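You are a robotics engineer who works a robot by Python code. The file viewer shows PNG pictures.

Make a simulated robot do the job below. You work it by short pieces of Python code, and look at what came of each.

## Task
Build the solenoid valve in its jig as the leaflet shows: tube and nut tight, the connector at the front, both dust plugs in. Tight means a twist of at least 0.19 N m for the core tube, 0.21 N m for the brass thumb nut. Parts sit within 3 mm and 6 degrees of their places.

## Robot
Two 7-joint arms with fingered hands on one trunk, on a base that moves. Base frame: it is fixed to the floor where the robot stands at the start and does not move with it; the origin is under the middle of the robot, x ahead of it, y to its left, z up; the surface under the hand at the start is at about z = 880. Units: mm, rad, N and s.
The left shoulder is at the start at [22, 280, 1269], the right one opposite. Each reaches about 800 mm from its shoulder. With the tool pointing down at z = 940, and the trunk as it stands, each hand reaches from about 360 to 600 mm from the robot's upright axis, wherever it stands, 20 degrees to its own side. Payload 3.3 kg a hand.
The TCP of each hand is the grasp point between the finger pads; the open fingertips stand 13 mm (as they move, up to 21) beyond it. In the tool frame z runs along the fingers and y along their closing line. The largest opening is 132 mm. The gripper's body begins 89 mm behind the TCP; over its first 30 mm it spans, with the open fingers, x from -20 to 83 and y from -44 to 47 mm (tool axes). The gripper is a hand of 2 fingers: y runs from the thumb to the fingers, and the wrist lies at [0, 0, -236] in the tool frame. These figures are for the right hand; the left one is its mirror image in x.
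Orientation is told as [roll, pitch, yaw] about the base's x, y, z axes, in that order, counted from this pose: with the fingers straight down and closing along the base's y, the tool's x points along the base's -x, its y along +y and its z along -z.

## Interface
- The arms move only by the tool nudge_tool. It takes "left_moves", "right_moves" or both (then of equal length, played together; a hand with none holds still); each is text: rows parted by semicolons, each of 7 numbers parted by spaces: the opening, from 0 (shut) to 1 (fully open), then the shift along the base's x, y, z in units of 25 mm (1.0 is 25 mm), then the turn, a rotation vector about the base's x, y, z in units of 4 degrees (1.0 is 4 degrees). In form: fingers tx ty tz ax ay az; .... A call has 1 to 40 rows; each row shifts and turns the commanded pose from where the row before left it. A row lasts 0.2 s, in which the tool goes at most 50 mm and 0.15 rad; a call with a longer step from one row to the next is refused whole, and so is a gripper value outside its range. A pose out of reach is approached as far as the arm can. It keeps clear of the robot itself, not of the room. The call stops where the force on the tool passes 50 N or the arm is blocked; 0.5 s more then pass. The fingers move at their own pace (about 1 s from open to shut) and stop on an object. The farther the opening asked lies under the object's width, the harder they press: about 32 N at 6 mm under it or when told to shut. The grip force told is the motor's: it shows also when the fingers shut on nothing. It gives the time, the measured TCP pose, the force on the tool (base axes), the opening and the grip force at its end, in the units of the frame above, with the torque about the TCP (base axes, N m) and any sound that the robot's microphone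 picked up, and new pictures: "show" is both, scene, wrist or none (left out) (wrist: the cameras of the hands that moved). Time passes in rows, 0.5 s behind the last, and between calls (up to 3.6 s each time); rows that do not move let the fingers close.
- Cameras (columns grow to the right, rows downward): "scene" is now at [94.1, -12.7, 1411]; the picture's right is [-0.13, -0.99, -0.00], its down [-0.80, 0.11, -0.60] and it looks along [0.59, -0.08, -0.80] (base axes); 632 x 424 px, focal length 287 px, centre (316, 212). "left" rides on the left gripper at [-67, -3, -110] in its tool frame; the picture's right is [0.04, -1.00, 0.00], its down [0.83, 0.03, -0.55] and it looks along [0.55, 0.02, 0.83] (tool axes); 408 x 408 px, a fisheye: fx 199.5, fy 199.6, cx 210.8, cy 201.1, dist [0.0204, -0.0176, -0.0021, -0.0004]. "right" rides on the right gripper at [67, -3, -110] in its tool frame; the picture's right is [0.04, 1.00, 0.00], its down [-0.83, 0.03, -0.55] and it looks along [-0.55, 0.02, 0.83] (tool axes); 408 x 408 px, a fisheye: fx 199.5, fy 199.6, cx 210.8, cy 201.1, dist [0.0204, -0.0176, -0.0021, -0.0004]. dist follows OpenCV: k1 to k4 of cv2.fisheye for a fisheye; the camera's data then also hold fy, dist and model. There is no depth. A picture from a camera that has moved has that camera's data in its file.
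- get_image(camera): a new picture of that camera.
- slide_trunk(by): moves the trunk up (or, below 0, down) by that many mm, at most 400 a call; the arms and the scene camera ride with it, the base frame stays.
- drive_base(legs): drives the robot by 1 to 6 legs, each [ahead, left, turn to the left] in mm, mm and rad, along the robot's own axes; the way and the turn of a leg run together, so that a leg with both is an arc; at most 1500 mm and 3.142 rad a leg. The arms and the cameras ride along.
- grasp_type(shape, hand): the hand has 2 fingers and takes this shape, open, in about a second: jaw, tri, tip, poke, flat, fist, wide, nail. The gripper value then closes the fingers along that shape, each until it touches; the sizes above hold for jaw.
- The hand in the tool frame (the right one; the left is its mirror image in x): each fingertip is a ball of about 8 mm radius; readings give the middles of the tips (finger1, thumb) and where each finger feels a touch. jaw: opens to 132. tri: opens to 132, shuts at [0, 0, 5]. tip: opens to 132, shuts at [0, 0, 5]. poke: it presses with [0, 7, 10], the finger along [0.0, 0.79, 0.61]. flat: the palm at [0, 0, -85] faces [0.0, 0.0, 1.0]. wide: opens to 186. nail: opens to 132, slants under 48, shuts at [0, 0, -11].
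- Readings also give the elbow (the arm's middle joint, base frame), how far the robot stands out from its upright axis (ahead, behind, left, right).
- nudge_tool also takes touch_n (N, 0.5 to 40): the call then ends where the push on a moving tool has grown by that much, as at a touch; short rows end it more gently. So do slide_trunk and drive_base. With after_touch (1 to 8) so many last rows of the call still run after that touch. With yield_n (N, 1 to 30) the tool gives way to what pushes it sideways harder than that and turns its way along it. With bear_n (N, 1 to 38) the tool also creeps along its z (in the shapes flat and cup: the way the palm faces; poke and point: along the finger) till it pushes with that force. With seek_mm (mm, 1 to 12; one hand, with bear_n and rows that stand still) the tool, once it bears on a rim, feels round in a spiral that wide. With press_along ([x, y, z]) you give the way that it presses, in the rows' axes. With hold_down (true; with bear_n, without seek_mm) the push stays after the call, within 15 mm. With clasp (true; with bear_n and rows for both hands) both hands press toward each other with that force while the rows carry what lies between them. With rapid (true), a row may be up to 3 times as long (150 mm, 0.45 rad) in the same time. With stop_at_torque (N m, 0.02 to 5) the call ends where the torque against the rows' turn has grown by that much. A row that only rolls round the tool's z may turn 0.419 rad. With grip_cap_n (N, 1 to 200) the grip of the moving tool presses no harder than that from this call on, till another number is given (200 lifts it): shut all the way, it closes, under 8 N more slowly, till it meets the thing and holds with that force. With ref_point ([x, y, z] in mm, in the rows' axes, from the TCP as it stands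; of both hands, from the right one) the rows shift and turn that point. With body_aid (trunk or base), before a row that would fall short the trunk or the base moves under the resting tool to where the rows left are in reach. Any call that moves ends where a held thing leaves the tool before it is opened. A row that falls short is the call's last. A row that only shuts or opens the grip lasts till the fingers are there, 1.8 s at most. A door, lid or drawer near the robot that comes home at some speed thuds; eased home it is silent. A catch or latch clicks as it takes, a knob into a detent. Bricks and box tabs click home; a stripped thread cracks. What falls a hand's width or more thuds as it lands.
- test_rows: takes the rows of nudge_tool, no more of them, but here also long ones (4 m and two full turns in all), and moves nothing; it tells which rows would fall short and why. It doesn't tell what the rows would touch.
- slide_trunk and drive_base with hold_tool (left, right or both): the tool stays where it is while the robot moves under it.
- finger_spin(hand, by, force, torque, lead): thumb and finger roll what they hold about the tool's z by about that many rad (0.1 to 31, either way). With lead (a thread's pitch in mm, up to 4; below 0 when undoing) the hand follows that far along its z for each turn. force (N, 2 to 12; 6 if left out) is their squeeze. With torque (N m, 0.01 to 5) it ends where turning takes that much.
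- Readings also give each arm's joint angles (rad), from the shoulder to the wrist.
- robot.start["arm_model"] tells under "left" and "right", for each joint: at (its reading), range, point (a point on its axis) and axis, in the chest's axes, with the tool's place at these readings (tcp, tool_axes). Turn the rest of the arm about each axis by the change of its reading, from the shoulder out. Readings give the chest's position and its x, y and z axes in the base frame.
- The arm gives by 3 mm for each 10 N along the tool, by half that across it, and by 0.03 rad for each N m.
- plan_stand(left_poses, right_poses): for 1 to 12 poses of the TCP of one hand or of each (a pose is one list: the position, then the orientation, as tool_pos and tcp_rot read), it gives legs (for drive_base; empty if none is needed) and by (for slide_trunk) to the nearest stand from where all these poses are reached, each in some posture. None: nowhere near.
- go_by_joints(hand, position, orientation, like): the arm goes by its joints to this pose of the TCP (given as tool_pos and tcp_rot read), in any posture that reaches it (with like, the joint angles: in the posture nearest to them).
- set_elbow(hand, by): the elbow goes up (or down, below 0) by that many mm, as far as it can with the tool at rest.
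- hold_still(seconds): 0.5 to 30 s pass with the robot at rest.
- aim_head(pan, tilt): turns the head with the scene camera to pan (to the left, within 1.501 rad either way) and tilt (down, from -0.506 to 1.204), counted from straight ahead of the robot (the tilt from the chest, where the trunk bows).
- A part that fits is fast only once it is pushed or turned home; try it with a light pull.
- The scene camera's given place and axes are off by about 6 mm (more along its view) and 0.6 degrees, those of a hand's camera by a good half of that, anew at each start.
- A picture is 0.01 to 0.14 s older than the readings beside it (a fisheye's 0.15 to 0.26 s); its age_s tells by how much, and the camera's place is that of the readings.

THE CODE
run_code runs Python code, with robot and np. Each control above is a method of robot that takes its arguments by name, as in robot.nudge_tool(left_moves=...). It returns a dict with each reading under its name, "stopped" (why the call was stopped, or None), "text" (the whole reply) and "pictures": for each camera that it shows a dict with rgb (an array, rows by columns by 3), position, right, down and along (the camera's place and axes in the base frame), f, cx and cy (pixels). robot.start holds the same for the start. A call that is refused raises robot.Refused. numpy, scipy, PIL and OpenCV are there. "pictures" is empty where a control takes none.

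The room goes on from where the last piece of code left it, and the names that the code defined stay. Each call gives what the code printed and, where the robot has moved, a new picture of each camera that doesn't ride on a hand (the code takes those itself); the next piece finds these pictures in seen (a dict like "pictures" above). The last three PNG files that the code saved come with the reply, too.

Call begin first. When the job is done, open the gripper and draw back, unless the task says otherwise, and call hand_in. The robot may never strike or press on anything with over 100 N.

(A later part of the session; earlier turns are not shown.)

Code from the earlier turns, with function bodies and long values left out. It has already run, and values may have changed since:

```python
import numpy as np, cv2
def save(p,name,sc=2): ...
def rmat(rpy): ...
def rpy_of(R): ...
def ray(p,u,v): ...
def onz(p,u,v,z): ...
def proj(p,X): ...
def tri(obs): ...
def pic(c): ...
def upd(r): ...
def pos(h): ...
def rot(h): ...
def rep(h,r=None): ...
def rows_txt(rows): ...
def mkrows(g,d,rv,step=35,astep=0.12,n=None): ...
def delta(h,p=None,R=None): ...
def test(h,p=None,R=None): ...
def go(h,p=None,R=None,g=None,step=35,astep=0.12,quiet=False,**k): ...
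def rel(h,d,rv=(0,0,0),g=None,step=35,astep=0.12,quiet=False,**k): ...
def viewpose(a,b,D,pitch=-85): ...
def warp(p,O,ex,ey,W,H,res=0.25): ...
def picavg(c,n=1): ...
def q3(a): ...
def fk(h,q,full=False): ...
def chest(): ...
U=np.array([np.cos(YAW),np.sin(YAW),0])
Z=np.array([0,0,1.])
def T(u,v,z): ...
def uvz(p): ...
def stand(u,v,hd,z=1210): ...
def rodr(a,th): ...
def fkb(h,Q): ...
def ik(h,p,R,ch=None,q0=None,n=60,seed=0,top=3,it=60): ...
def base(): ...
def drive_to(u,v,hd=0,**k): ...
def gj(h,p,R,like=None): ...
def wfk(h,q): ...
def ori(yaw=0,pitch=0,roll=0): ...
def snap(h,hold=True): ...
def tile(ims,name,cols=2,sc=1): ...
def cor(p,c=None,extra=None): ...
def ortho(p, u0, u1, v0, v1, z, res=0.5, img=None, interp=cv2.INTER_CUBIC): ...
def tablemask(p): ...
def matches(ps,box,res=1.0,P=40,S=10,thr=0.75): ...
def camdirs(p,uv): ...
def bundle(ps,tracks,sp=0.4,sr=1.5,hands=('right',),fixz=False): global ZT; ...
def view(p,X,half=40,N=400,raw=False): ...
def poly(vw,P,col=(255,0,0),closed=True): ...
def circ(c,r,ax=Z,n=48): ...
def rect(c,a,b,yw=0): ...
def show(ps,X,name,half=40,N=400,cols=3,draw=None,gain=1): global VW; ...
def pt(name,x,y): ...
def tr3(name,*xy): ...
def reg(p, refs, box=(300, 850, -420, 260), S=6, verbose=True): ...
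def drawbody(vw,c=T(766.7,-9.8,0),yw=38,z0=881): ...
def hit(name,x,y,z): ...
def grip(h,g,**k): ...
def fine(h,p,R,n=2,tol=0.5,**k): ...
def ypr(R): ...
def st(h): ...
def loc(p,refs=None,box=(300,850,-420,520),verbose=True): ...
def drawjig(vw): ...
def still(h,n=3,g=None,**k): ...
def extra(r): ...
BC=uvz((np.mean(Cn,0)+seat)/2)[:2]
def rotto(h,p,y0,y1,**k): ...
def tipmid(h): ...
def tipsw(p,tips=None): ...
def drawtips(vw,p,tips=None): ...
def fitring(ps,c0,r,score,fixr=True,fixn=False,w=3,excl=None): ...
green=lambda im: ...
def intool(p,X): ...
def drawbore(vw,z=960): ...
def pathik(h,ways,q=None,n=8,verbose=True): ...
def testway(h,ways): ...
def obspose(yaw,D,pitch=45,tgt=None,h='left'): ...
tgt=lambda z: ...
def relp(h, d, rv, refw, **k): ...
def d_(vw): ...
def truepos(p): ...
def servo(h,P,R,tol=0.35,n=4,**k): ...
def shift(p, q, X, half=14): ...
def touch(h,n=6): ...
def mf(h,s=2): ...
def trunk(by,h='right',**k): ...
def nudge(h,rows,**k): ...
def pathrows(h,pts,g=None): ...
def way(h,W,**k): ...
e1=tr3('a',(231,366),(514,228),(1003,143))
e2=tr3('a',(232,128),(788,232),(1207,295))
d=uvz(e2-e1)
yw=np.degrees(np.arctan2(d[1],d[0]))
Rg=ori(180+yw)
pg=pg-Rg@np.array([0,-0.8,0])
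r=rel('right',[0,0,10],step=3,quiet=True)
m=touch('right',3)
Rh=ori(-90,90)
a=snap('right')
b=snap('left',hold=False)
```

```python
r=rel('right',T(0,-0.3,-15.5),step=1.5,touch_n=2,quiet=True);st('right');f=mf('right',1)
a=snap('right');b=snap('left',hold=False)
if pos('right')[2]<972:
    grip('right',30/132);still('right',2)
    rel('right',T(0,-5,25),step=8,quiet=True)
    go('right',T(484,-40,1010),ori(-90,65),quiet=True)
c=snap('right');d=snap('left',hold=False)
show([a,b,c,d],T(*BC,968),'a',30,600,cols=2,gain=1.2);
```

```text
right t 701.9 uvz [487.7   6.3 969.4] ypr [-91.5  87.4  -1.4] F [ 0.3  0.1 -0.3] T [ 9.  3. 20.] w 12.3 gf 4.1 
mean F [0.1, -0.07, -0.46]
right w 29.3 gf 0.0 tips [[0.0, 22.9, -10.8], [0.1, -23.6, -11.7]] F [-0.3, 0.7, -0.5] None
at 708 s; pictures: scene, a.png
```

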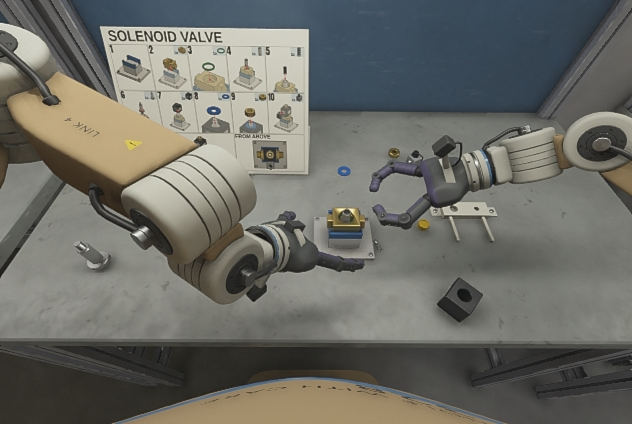

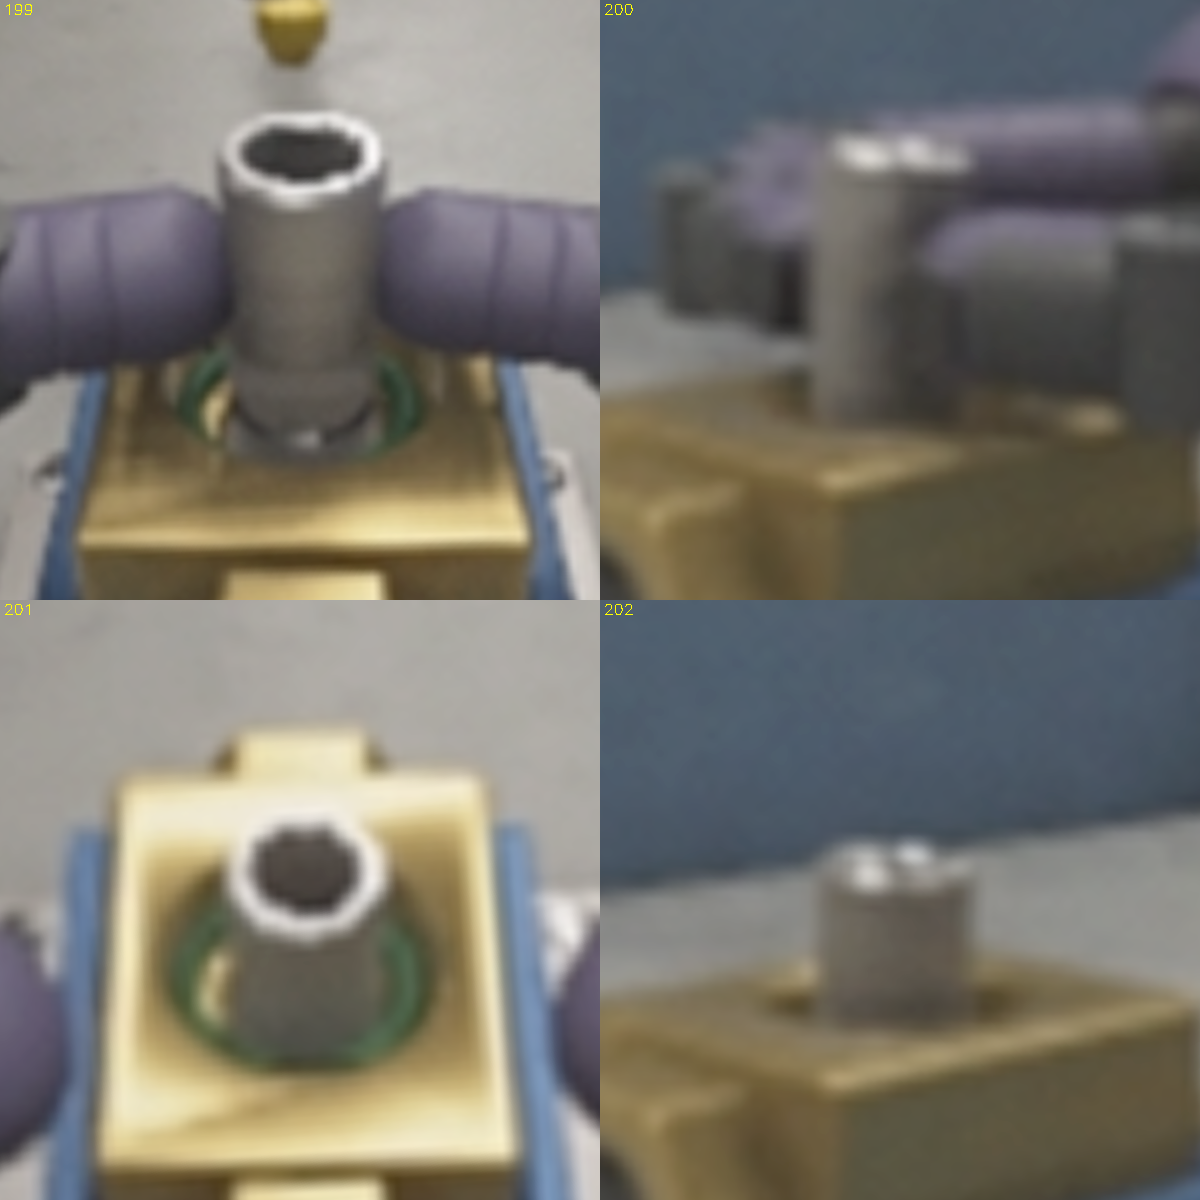

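```python
p_,R_=obspose(120,170,pitch=40,tgt=T(*BC,1000));go('left',p_,R_,quiet=True)
way('right',[(T(480,-110,1000),ori(-50,20)),(T(480,-110,975),ori(0,0))],g=20/132)
VS=[loc(snap('right'))]
way('right',[(T(465,-95,950),ori(20,0))]);VS.append(loc(snap('right')))
way('right',[(T(465,-95,975),ori(90,0))]);VS.append(loc(snap('right')))
show(VS,T(465,-75,885),'a',30,450,gain=1.2);
```

```text
right t 714.4 uvz [ 480.3 -110.   974.8] ypr [ 0.   0.2 -0.1] F [ 0.  -0.4 -0.7] T [16. 16. 20.] w 20.3 gf 0.1 
loc 203 18 read [ 480.2 -110.3  974.8] true-read [ 0.1 -0.1  0.5] ex [-0.1  0.2 -0.4 -1.2  0.1 -1.6]
right t 716.3 uvz [466.8 -93.5 949.5] ypr [20.2  0.1  0.3] F [-0.3  0.1  0.2] T [ -3. -22.  20.] w 20.3 gf 0.0 
loc 204 47 read [467.  -93.9 949.3] true-read [ 0.4  0.9 -1.1] ex [ 0.8  0.1  1.3  0.8 -1.3  1.1]
right t 719.5 uvz [463.1 -94.7 976.2] ypr [89.9 -0.1 -0.1] F [-0.6 -0.1  0. ] T [-13.  38.  20.] w 20.3 gf 0.0 
loc 205 30 read [463.4 -94.  976.1] true-read [1.1 0.9 0.2] ex [-0.8  0.9  0.4  0.4 -2.5 -2.2]
at 720 s; pictures: scene, a.png
```

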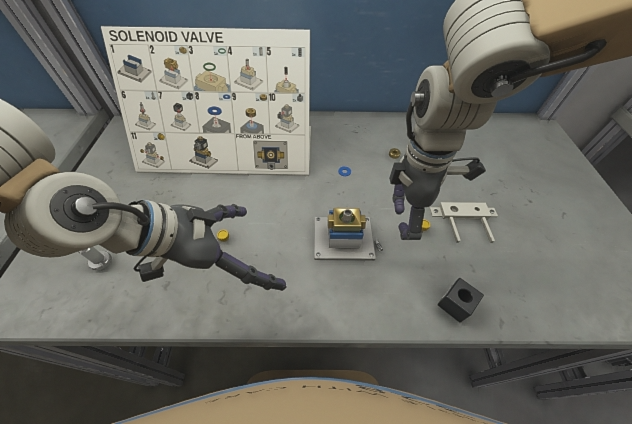

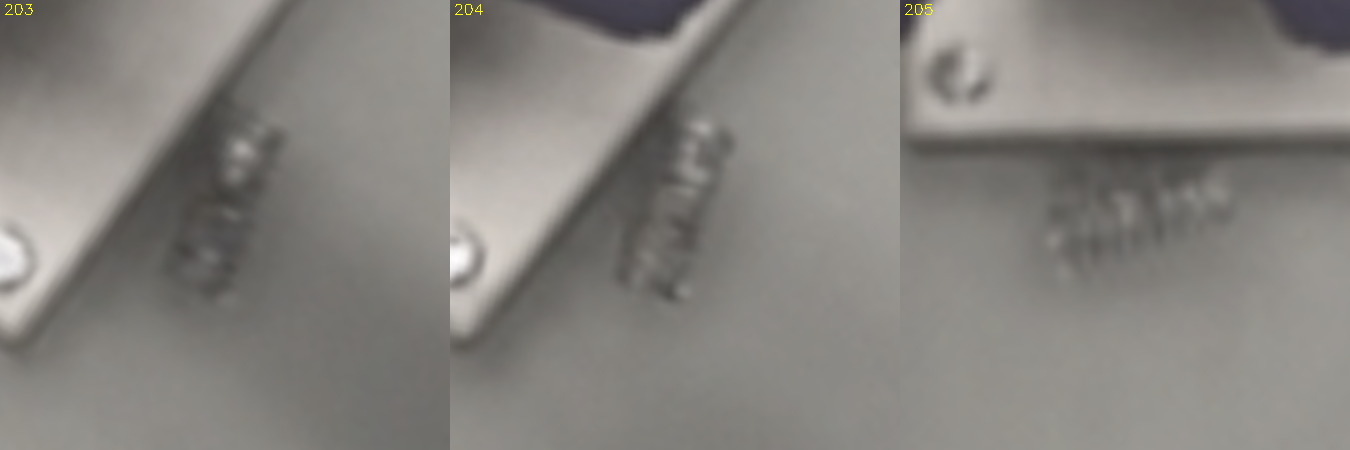

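```python
s1=tr3('a',(193,284),(650,290),(1058,238));s2=tr3('a',(252,118),(705,128),(1230,190))
c1=tr3('a',(12,338),(462,336),(910,132))
print(hit('a',1340,132,c1[2]),hit('a',1100,132,c1[2]),hit('a',745,0,c1[2]))
```

```text
[456.  -76.7 884. ] err [ 2.6  2.8 -3.9 -4.  -0.1  1.7]
[479.4 -69.5 884.3] err [ 2.1  3.6 -2.2 -1.6  1.7 -1.2]
[436.1 -62.  887. ] err [ 0.7  0.4 -0.6  0.1  0.3 -0.4]
[494.1 -62.4 887. ] [461.7 -62.2 887. ] [497.9 -63.8 887. ]
at 720 s; pictures: none, as the robot has not moved
```

```python
grip('right',36/132);Rg=ori(94)
pg=T(467.7,-73.6,0)-Rg@np.array([0,-0.8,0])
way('right',[(pg+Z*905+T(0,-8,0),Rg)],step=15);way('right',[(pg+Z*892,Rg)],step=5);way('right',[(pg+Z*879.3,Rg)],step=3,touch_n=2.5)
a=snap('right');mf('right',1)
r=still('right',7,g=0,grip_cap_n=3);st('right');touch('right',4);b=snap('right')
show([a,b],T(467,-73,885),'a',30,600,gain=1.4);
```

```text
right w 34.6 gf 0.0 tips [[0.1, 26.3, -10.0], [-0.1, -27.1, -11.5]] F [0.3, 0.6, -1.1] None
right t 722.2 uvz [466.2 -82.4 902.9] ypr [94.1  0.3 -0.4] F [-0.1  0.2 -0.4] T [-34. -23. -30.] w 34.9 gf 0.0 
right t 723.1 uvz [469.2 -74.2 893.7] ypr [94.  -0.2  0.4] F [0.6 0.  0.3] T [-19.  -7.  10.] w 34.9 gf 0.1 
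!! stopped in row 5 (right hand): the force on the tool changed by as much as was asked; the commanded pose now lies on the row's line, as far along as the tool got
Traceback (most recent call last):
  File "code110", line 4, in <module>
    way('right',[(pg+Z*905+T(0,-8,0),Rg)],step=15);way('right',[(pg+Z*892,Rg)],step=5);way('right',[(pg+Z*879.3,Rg)],step=3,touch_n=2.5)
                                                                                       ~~~^^^^^^^^^^^^^^^^^^^^^^^^^^^^^^^^^^^^^^^^^^^^^^
  File "code100", line 5, in way
    if r['stopped']: raise RuntimeError(r['stopped'])
                     ^^^^^^^^^^^^^^^^^^^^^^^^^^^^^^^^
RuntimeError: stopped in row 5 (right hand): the force on the tool changed by as much as was asked; the commanded pose now lies on the row's line, as far along as the tool got
at 725 s; pictures: scene
```

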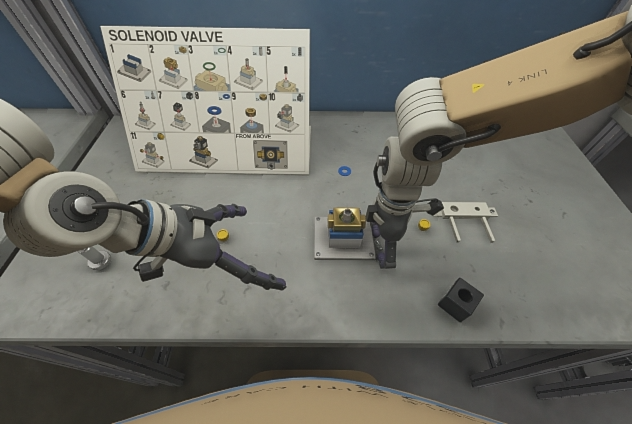

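```python
r=still('right',3);st('right');extra(r);a=snap('right')
show([a],T(467,-73,885),'a',45,800,gain=1.4);
```

```text
right t 725.7 uvz [465.9 -73.  880.1] ypr [94.  -0.3 -0.2] F [-0.2 -1.6  1.9] T [ 58. -43. -40.] w 35.5 gf 0.1 
   | left_mean force: [-0.19, -0.15, -0.16]
   | right_mean force: [-0.39, -2.17, 1.82]
   | right_touch: [-, [-6.8, -30.2, -10.1]]
at 726 s; pictures: scene, a.png
```

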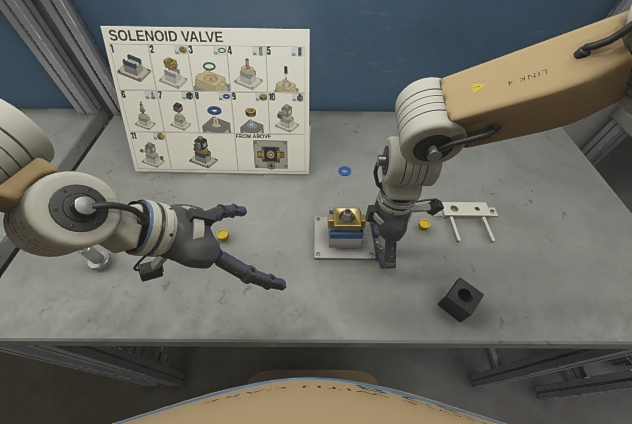

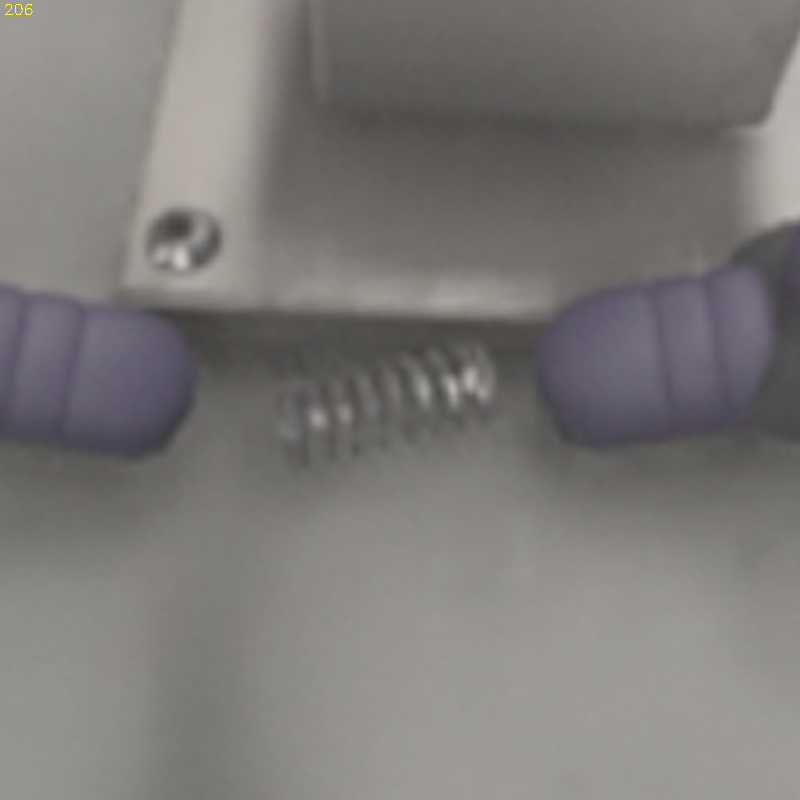

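```python
rel('right',T(1.5,-1.8,-1.5),step=0.7,quiet=True);st('right');mf('right',1)
r=still('right',7,g=0,grip_cap_n=3);st('right');touch('right',4);b=snap('right')
r=rel('right',T(0,-12,1),step=2,quiet=True);st('right');touch('right',4);c=snap('right')
show([b,c],T(467,-78,885),'a',35,600,gain=1.4);
```

```text
right t 727.2 uvz [466.1 -74.7 876.5] ypr [94.2 -0.3 -0.2] F [-0.1 -1.5  2.8] T [ 54. -34. -60.] w 36.2 gf 0.0 
mean F [-0.02, -1.54, 1.83]
right t 730.6 uvz [466.1 -74.9 876.1] ypr [94.2 -0.3 -0.1] F [ 0.2 -0.5  1.3] T [ 50.   7. -40.] w 20.0 gf 2.7 
t 731.8 touch [[-0.95, 10.28, -10.95], [-2.0, -13.82, -10.23]] n 4 w 20.0 tips [[0.1, 15.5, -11.0], [0.3, -19.9, -11.3]]
!! stopped in row 7 (right hand): the held thing left the tool; the commanded pose is now the measured one
right t 734.2 uvz [466.6 -85.  878.3] ypr [94.2 -0.2 -0.1] F [-0.4 -1.   1.4] T [ 32. -31.   0.] w 3.6 gf 0.0 stopped in row 7 (right hand): the held thing left the tool; the commanded pose is now the measured one
no touch None None
at 736 s; pictures: scene, a.png
```

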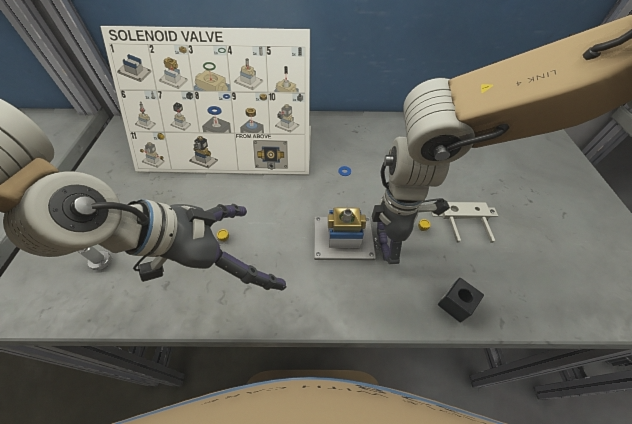

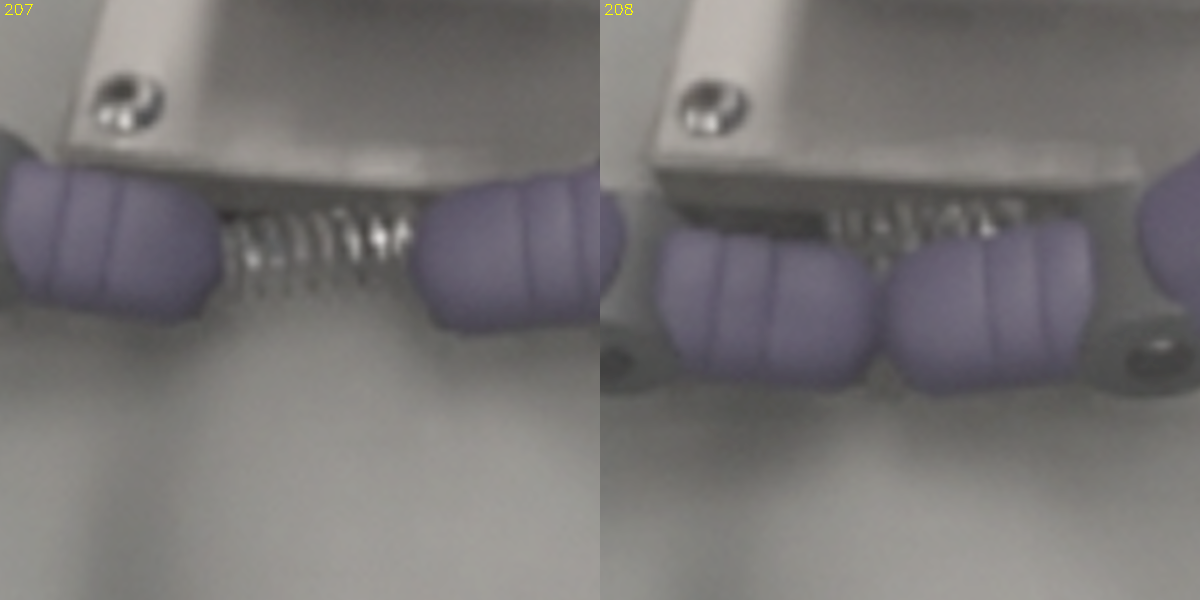

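```python
rel('right',T(0,-2,4),quiet=True);grip('right',44/132)
way('right',[(T(470,-80,884),ori(90))],step=4);way('right',[(T(470,-73.5,879),ori(90))],step=2)
r=still('right',5,bear_n=1.5);st('right');extra(r)
r=rel('right',T(0,3,0),step=0.7,touch_n=1.8,quiet=True);st('right');extra(r)
a=snap('right')
show([a],T(467,-73,885),'a',45,800,gain=1.4);
```

```text
right w 47.2 gf 0.1 tips [[-0.2, 29.2, -10.4], [-0.3, -30.5, -11.0]] F [-0.1, 0.4, -0.8] None
right t 738.5 uvz [470.9 -80.8 883.9] ypr [90.1 -0.1  0.1] F [-0.3 -0.6 -0.1] T [ 3. 22. 10.] w 47.0 gf 0.1 
right t 739.8 uvz [468.5 -73.5 878.5] ypr [90.1 -0.1  0.1] F [-0.3 -0.5  0.4] T [ -3. -22. -20.] w 47.0 gf 0.0 
right t 741.3 uvz [469.  -71.8 877.5] ypr [90.  -0.1  0.1] F [-0.4 -0.6  1.5] T [-23.  34. -30.] w 41.8 gf 0.1 
   | left_mean force: [0.05, 0.09, 0.27]
   | right_mean force: [-0.02, -0.43, 0.62]
   | right_touch: [[1.3, 25.6, -3.5], [-1.4, -30.4, -6.3]]
!! stopped in row 2 (right hand): the force on the tool changed by as much as was asked; the commanded pose now lies on the row's line, as far along as the tool got
right t 742.3 uvz [469.5 -71.9 877.6] ypr [90.1 -0.1  0.1] F [-0.  -0.8  1.3] T [-1. 32.  0.] w 42.8 gf 0.0 stopped in row 2 (right hand): the force on the tool changed by as much as was asked; the commanded pose now lies on the row's line, as far along as the tool got
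   | right_touch: [[1.1, 26.1, -3.9], [-3.3, -31.8, -7.1]]
   | stopped in row 2 (right hand): the force on the tool changed by as much as was asked; the commanded pose now lies on the row's line, as far along as the tool got
at 743 s; pictures: scene, a.png
```

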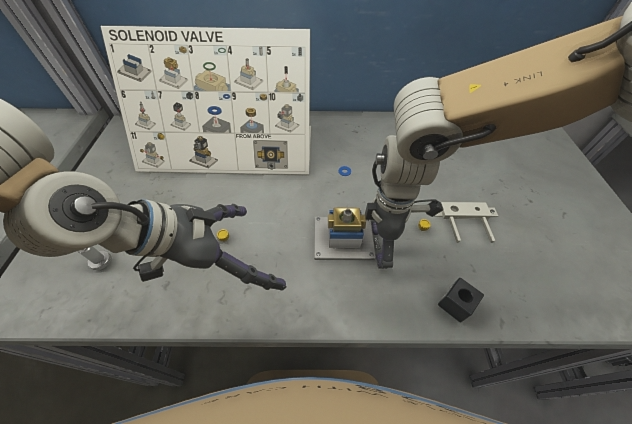

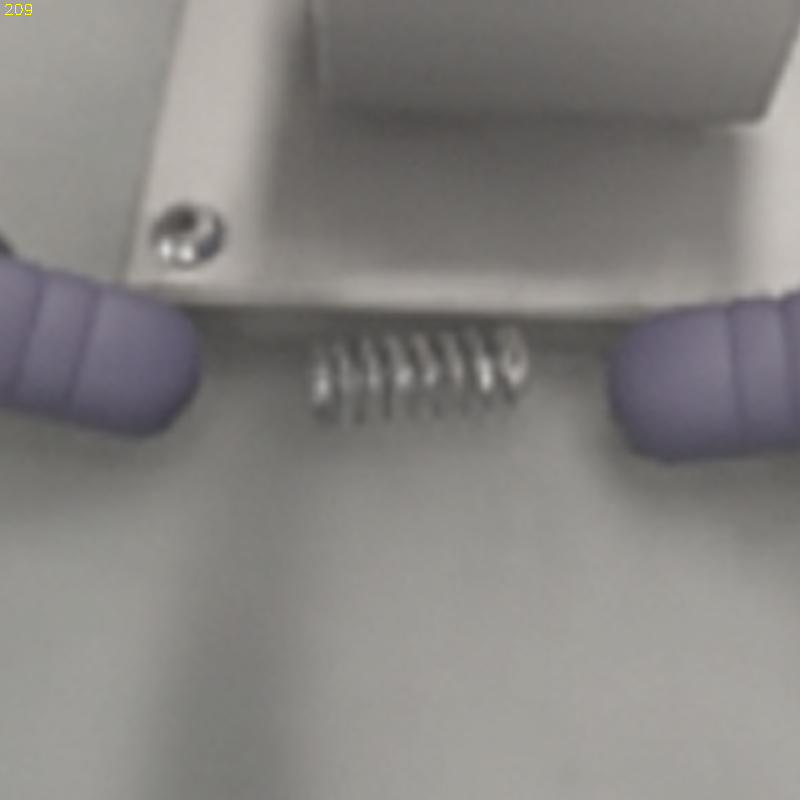

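```python
out=[]
for k in range(3):
    r=rel('right',T(-22,0,0.1),step=2.5,touch_n=5,quiet=True);st('right');a=snap('right');out.append(view(a,a['tp']+Z*6,40,450))
    if r['stopped']: break
tile(out,'a',3)
```

```text
right t 745.0 uvz [447.6 -73.3 877.3] ypr [90.  -0.1  0.1] F [0.4 0.3 3.9] T [-5. 73. 30.] w 41.6 gf 0.0 
right t 747.9 uvz [424.8 -72.7 876.9] ypr [90.1 -0.1  0.1] F [0.8 0.3 3.7] T [ 9. 35.  0.] w 42.6 gf 0.0 
right t 750.5 uvz [403.1 -72.8 876.9] ypr [90.1 -0.1  0.1] F [ 0.3 -0.4  2.6] T [-11.  60.   0.] w 42.5 gf 0.1
at 751 s; pictures: scene, a.png
```

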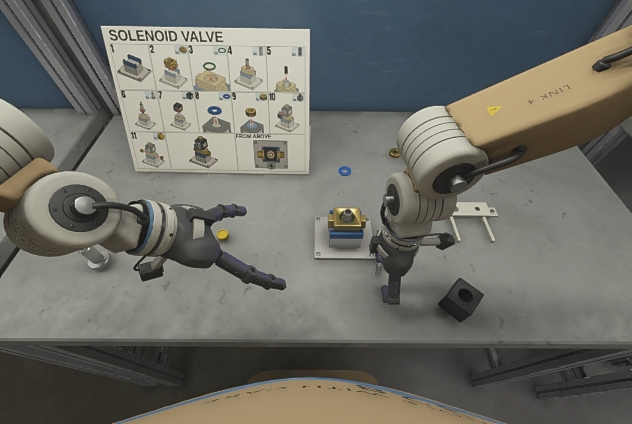

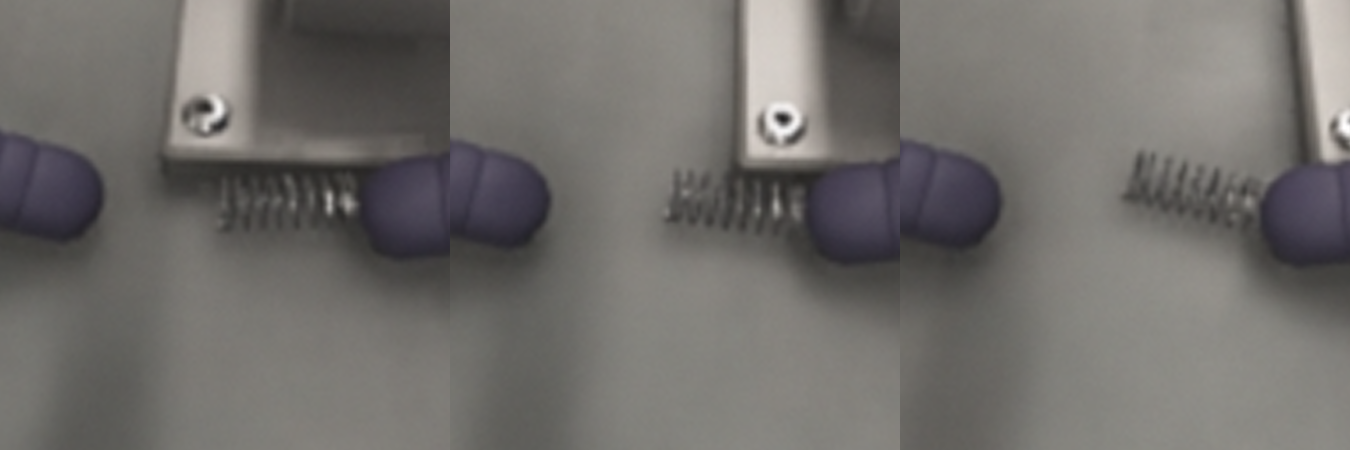

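```python
r=rel('right',T(-10,1.5,0.1),step=2.5,touch_n=5,quiet=True)
rel('right',T(3,0,3),quiet=True);rel('right',[0,0,30],step=10,quiet=True)
way('right',[(T(400,-68,925),ori(90))],g=21/132);VS=[loc(snap('right'))]
way('right',[(T(400,-68,925),ori(40))]);VS.append(loc(snap('right')))
way('right',[(T(400,-66,910),ori(-10))]);VS.append(loc(snap('right')))
show(VS,T(405,-67,885),'a',22,450,gain=1.2);
```

```text
right t 755.1 uvz [400.6 -68.4 925.5] ypr [90.1 -0.1 -0.1] F [0.4 0.4 0. ] T [-10.  28. -20.] w 27.0 gf 0.1 
loc 213 48 read [400.5 -68.6 925.2] true-read [-0.2 -0.1  0.1] ex [ 0.1 -0.  -0.2  0.1  1.  -0.2]
right t 757.6 uvz [399.8 -69.5 925.4] ypr [39.6  0.6 -0.1] F [0.6 0.7 0.1] T [32.  1. 10.] w 21.0 gf 0.0 
loc: few 3
right t 760.2 uvz [402.  -64.4 909.9] ypr [-10.    0.   -0.3] F [ 0.7 -0.5  0.8] T [ 19. -25. -10.] w 21.0 gf 0.0 
loc 215 32 read [401.9 -64.5 910. ] true-read [ 0.5 -0.3 -0.5] ex [-0.2  0.3  0.8  0.8 -0.6  1.2]
at 761 s; pictures: scene, a.png
```

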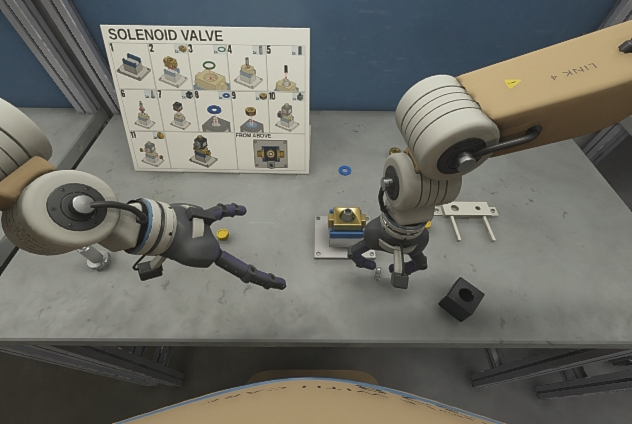

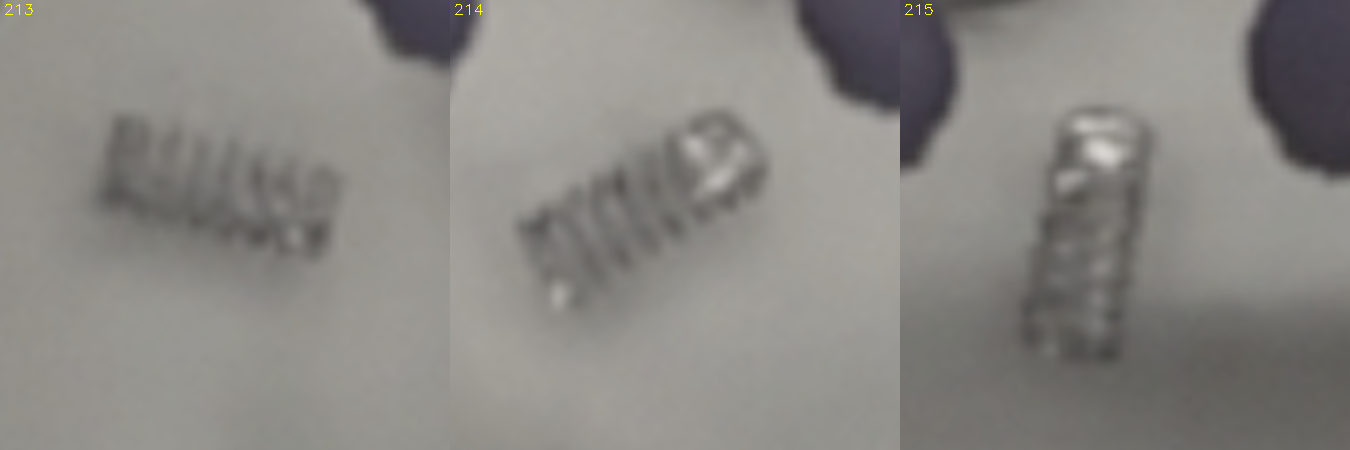

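```python
s1=tr3('a',(106,158),(537,267),(1070,345));s2=tr3('a',(334,218),(742,141),(1105,122))
d=uvz(s2-s1);yw=np.degrees(np.arctan2(d[1],d[0]));print(np.linalg.norm(d),yw)
Rg=ori(yw);pg=s1+(s2-s1)/np.linalg.norm(d)*6.5;pg[2]=0;pg=pg-Rg@np.array([0,-0.8,0])
way('right',[(pg+Z*893,Rg)],step=8);way('right',[(pg+Z*880,Rg)],step=4)
r=still('right',8,bear_n=4);st('right');extra(r);out=[snap('right',hold=False)]
r=still('right',10,g=0,bear_n=4,grip_cap_n=3);st('right');touch('right',3);out.append(snap('right',hold=False))
rel('right',[0,0,8],step=1.5,quiet=True);st('right');touch('right',6);out.append(snap('right',hold=False))
tile([(255*(view(p,p['tp']+Z*6,25,450)['rgb']/255.)**0.7).astype(np.uint8) for p in out],'a',3)
```

```text
[393.3 -59.5 885.3] err [-1.9  1.   1.8 -1.6 -1.2  0.6]
[415.7 -67.  886.5] err [ 1.4 -3.   1.3  0.9  1.3  1.7]
23.670427272531438 -18.546120875497515
right t 761.6 uvz [397.8 -62.  892.2] ypr [-18.4  -0.1  -0.2] F [-0.5 -1.2  0.4] T [ 19. -25. -20.] w 21.0 gf 0.1 
right t 762.9 uvz [399.4 -59.9 879.7] ypr [-18.9   0.1   0.3] F [-0.3  0.2  0.2] T [ 16. -16.  10.] w 21.0 gf 0.0 
right t 764.6 uvz [399.7 -60.7 877.9] ypr [-18.9  -0.1   0.3] F [-1.2 -0.8  4.7] T [-43. -58. -40.] w 22.0 gf 0.0 
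   | left_mean force: [0.11, 0.0, 0.21]
   | right_mean force: [-0.13, 0.29, 2.01]
   | right_touch: [[0.1, 17.2, -3.4], [0.2, -19.2, -4.6]]
right t 766.8 uvz [399.4 -60.7 877.6] ypr [-18.9  -0.1   0.4] F [ 0.2 -0.7  4.1] T [  3.  -9. -10.] w 6.8 gf 3.1 
t 767.7 touch [[0.07, 6.2, -6.9], [0.13, -7.7, -8.23]] n 3 w 6.8 tips [[0.1, 10.4, -10.5], [-0.4, -11.6, -11.6]]
right t 769.3 uvz [399.5 -60.3 883.4] ypr [-19.   -0.1   0.3] F [-0.2 -0.7 -0.1] T [ 6. 13.  0.] w 5.9 gf 2.3 
t 771.1 touch [[0.23, 2.97, -9.17], [-0.15, -5.9, -10.0]] n 6 w 5.9 tips [[0.1, 10.4, -10.5], [0.2, -12.5, -11.8]]
at 771 s; pictures: scene, a.png
```

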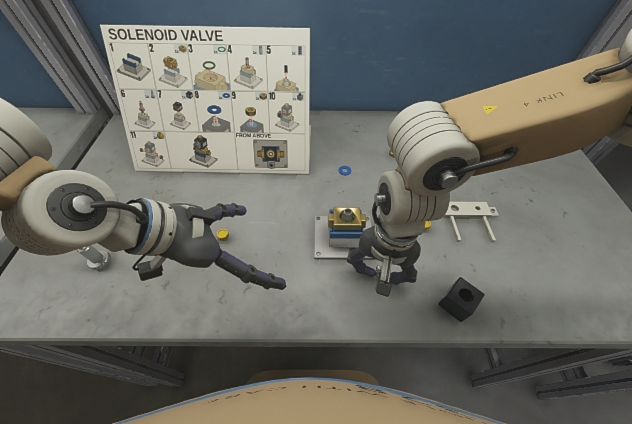

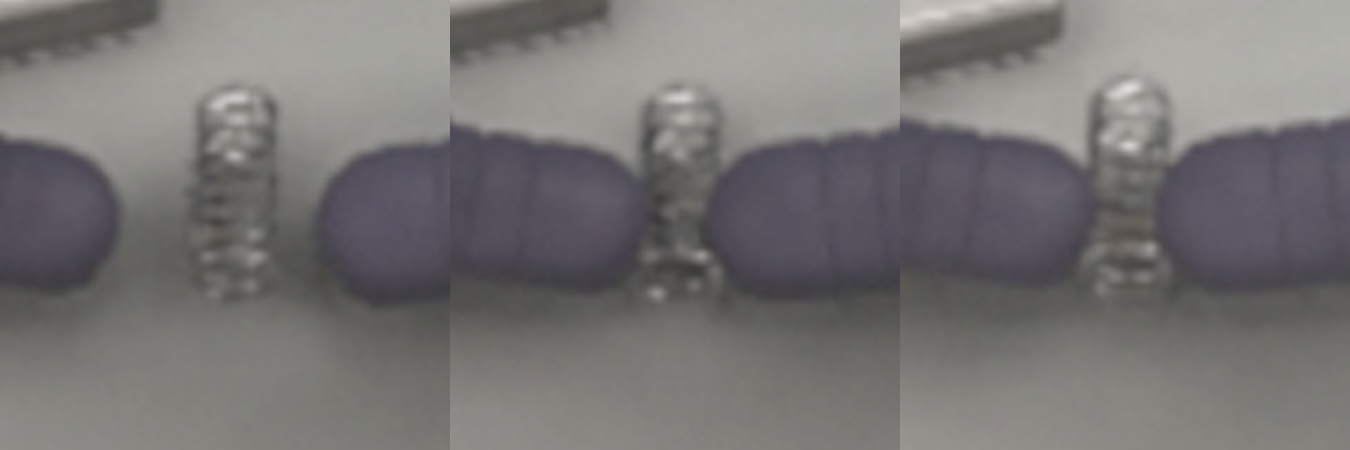

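```python
way('right',[(T(405,-95,895),ori(-20)),(T(430,-135,915),ori(-20))],step=10);touch('right',3)
p_,R_=obspose(140,74,pitch=44,tgt=T(*BC,974));go('left',p_,R_,quiet=True);st('left')
way('right',[(T(470,-130,960),ori(-50,20)),(T(484,-80,1000),ori(-80,60)),(T(485,-40,1003),ori(-90,90))],step=18,astep=0.11);touch('right',3)
Rh=ori(-90,90);way('right',[(T(485.6,4,997),Rh)],step=10)
a=snap('right');b=snap('left',hold=False)
show([a,b],T(*BC,985),'a',22,650,gain=1.1);
```

```text
right t 773.9 uvz [ 429.8 -133.7  914.3] ypr [-19.9   0.2   0.5] F [ 0.1 -0.1  0.5] T [-13.   6. -30.] w 5.3 gf 2.8 
t 774.9 touch [[-0.1, 3.93, -9.2], [-0.03, -5.87, -9.67]] n 3 w 5.2 tips [[0.6, 10.0, -11.2], [0.5, -11.7, -11.5]]
left t 776.3 uvz [427.7  43.2 972.7] ypr [140.5  44.    0.4] F [-0.3  0.4  0.7] T [35. -9. 30.] w 132.2 gf 0.1 
right t 782.2 uvz [ 484.9  -39.8 1002.7] ypr [ 28.5  89.7 118.6] F [-0.1 -1.  -0.9] T [ 0.  0. 20.] w 5.1 gf 2.9 
t 783.1 touch [[-0.4, 2.67, -8.8], [0.17, -5.4, -9.47]] n 3 w 5.1 tips [[0.6, 10.0, -11.2], [0.5, -11.7, -11.5]]
right t 784.6 uvz [484.4   2.6 997.3] ypr [-71.8  89.7  18.3] F [ 0.2 -0.2 -0.5] T [ -7.  19. -10.] w 5.1 gf 3.3
at 785 s; pictures: scene, a.png
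```

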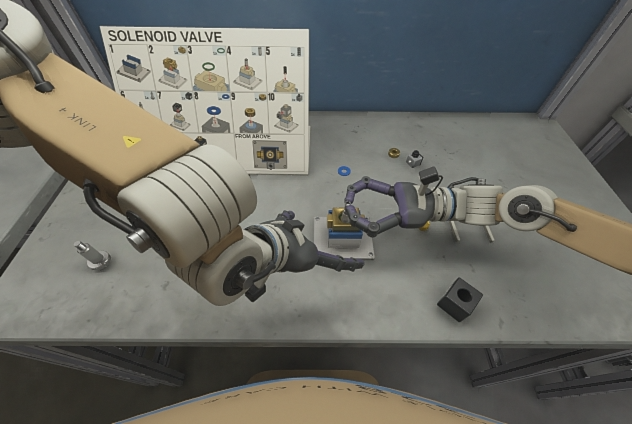

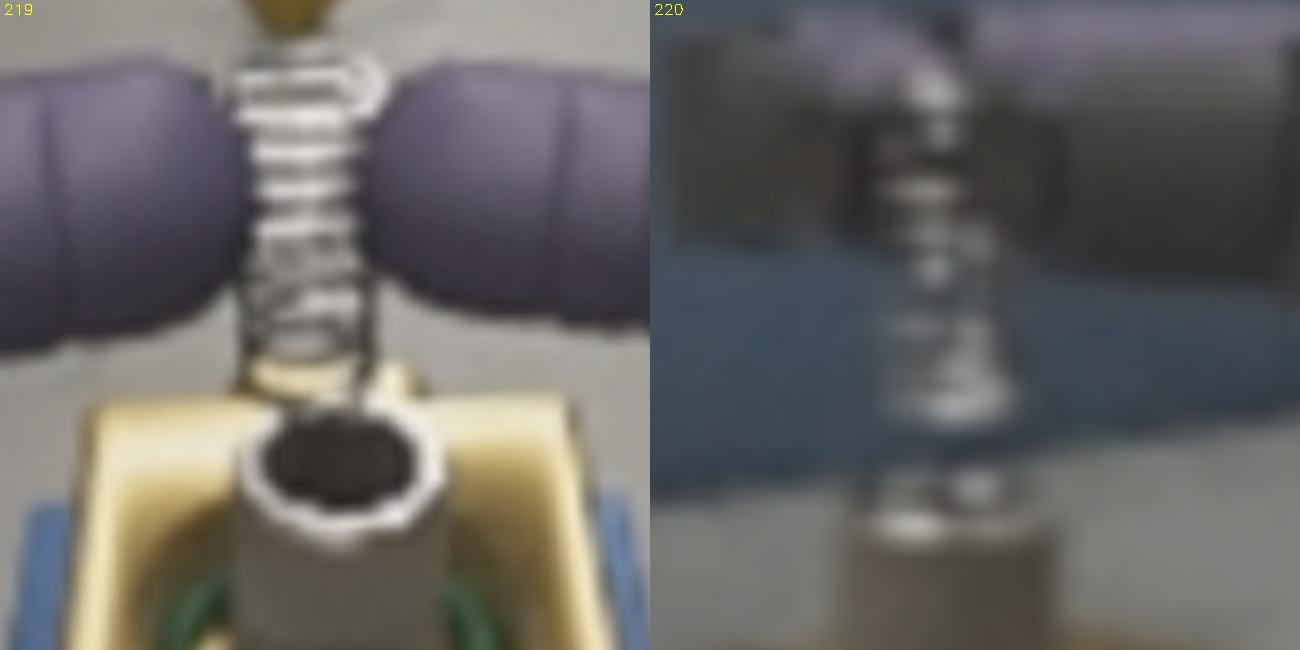

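```python
rel('right',T(2.1,-1.7,-4),step=1.2,quiet=True);st('right')
a=snap('right');b=snap('left',hold=False)
show([a,b],T(*BC,981),'a',20,650,gain=1.1);
```

```text
right t 786.3 uvz [486.7   1.9 993. ] ypr [-76.5  89.7  13.7] F [-0.8  0.5 -1.7] T [ 3. -9. 30.] w 5.1 gf 3.3
at 787 s; pictures: scene, a.png
```

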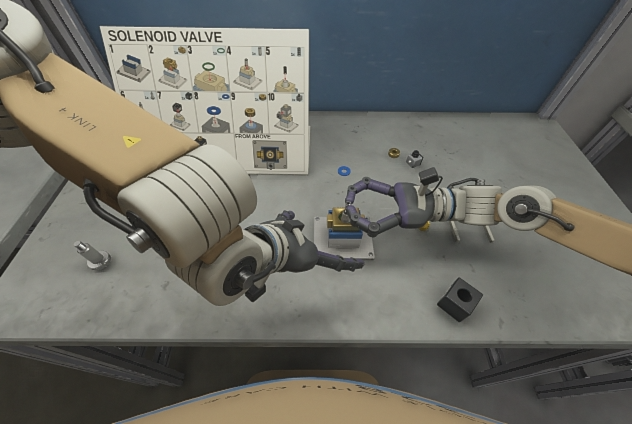

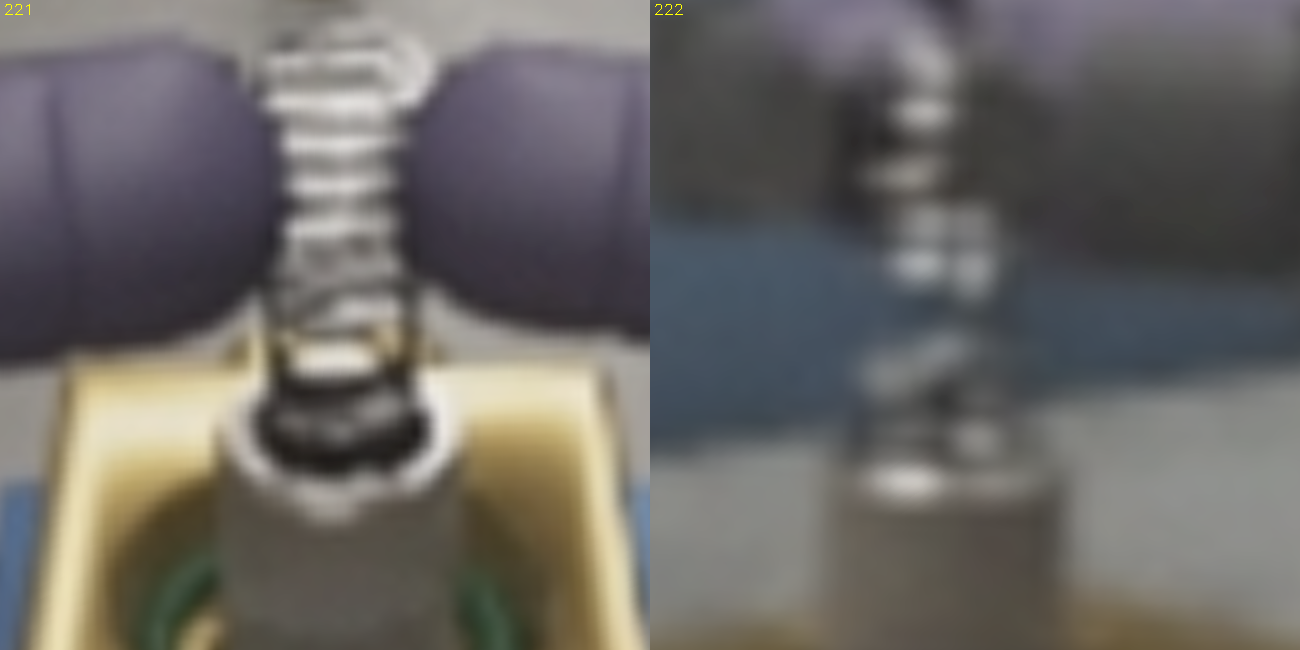

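```python
rel('right',T(0,0,-4),step=1,quiet=True);st('right');f=mf('right',1.5)
a=snap('right',hold=False);b=snap('left',hold=False)
if f[2]<0.45:
    rel('right',T(0,0,-3),step=1,quiet=True);st('right');f=mf('right',1.5)
c=snap('right',hold=False);d=snap('left',hold=False)
show([a,b,c,d],T(*BC,979),'a',20,600,cols=2,gain=1.1);
```

```text
right t 788.0 uvz [486.3   1.3 988.4] ypr [-79.6  89.6  10.5] F [-0.5 -0.1 -0.2] T [-13.   6.  20.] w 5.1 gf 2.6 
mean F [0.13, 0.07, -0.21]
right t 790.3 uvz [486.7   2.2 986.5] ypr [-75.3  89.7  14.9] F [-0.6  0.7  0.6] T [  7. -19. -10.] w 5.1 gf 2.7 
mean F [0.1, 0.17, 0.08]
at 792 s; pictures: scene, a.png
```

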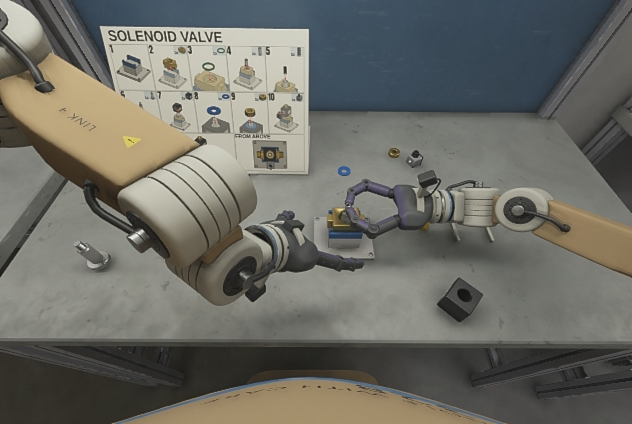

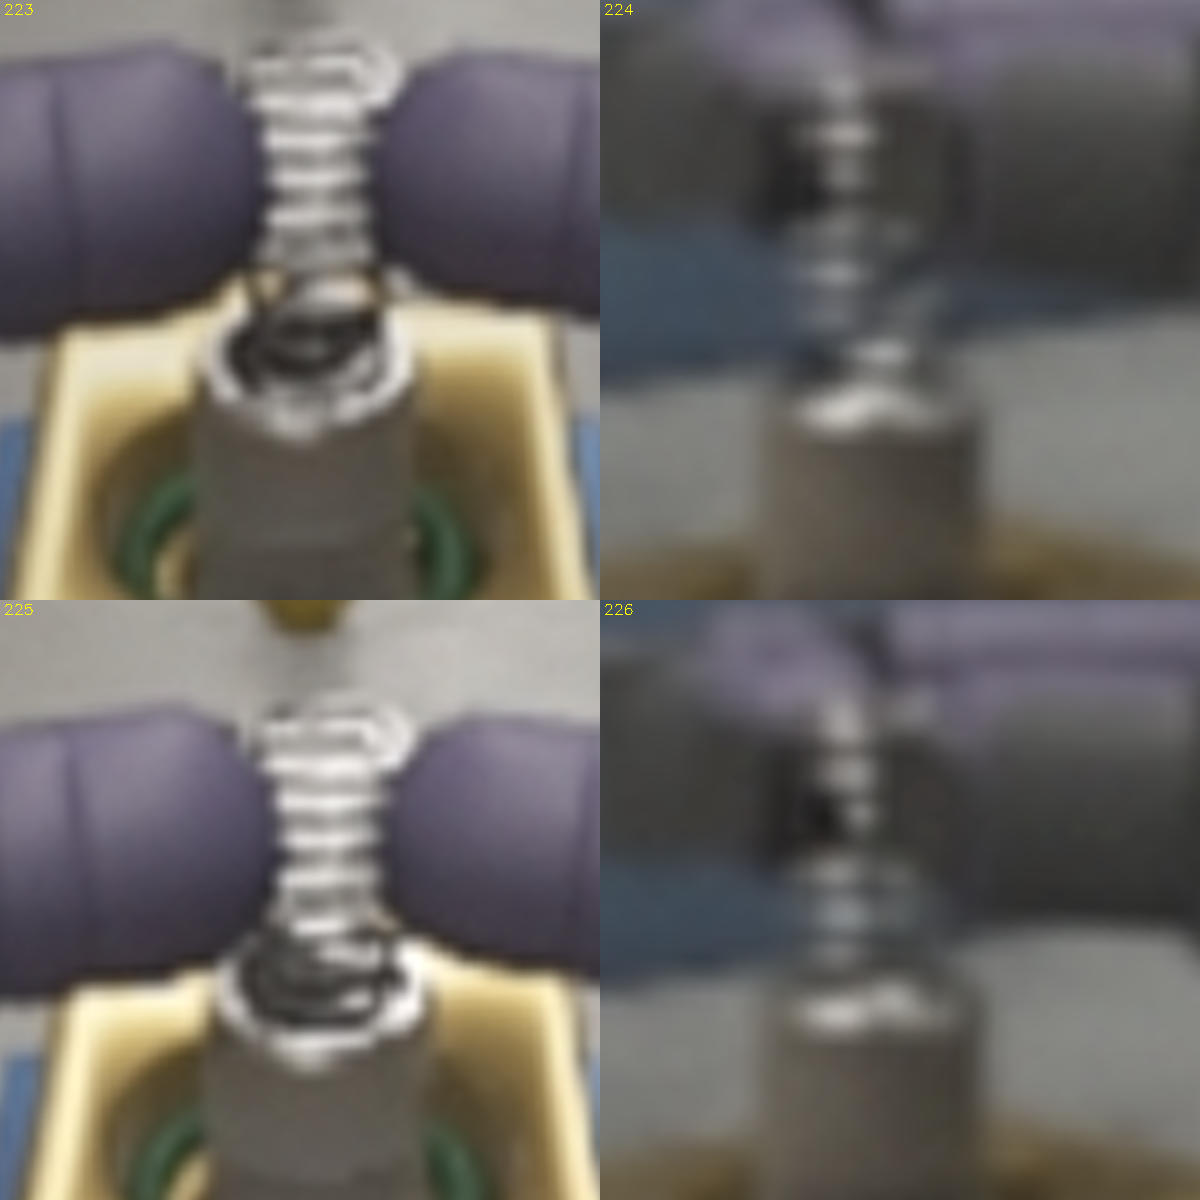

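```python
rel('right',T(0,0,-2),step=0.7,quiet=True);st('right');f=mf('right',1.5)
grip('right',17/132);still('right',2);grip('right',30/132)
a=snap('right');b=snap('left',hold=False)
rel('right',T(0,-40,8),step=8,quiet=True)
c=snap('right');d=snap('left',hold=False)
show([a,b,c,d],T(*BC,977),'a',24,600,cols=2,gain=1.1);
```

```text
right t 792.9 uvz [487.3   2.6 983.8] ypr [-73.4  89.7  16.7] F [ 0.2  0.6 -0.1] T [ 3. -9. 10.] w 5.1 gf 2.5 
mean F [0.01, 0.08, -0.1]
right w 16.5 gf 0.1 tips [[-0.3, 16.5, -10.9], [0.1, -17.1, -10.9]] F [-0.3, -1.0, -0.1] None
right w 28.7 gf 0.0 tips [[0.2, 22.9, -11.0], [-0.3, -23.4, -10.8]] F [0.1, -0.5, 0.8] None
at 799 s; pictures: scene, a.png
```

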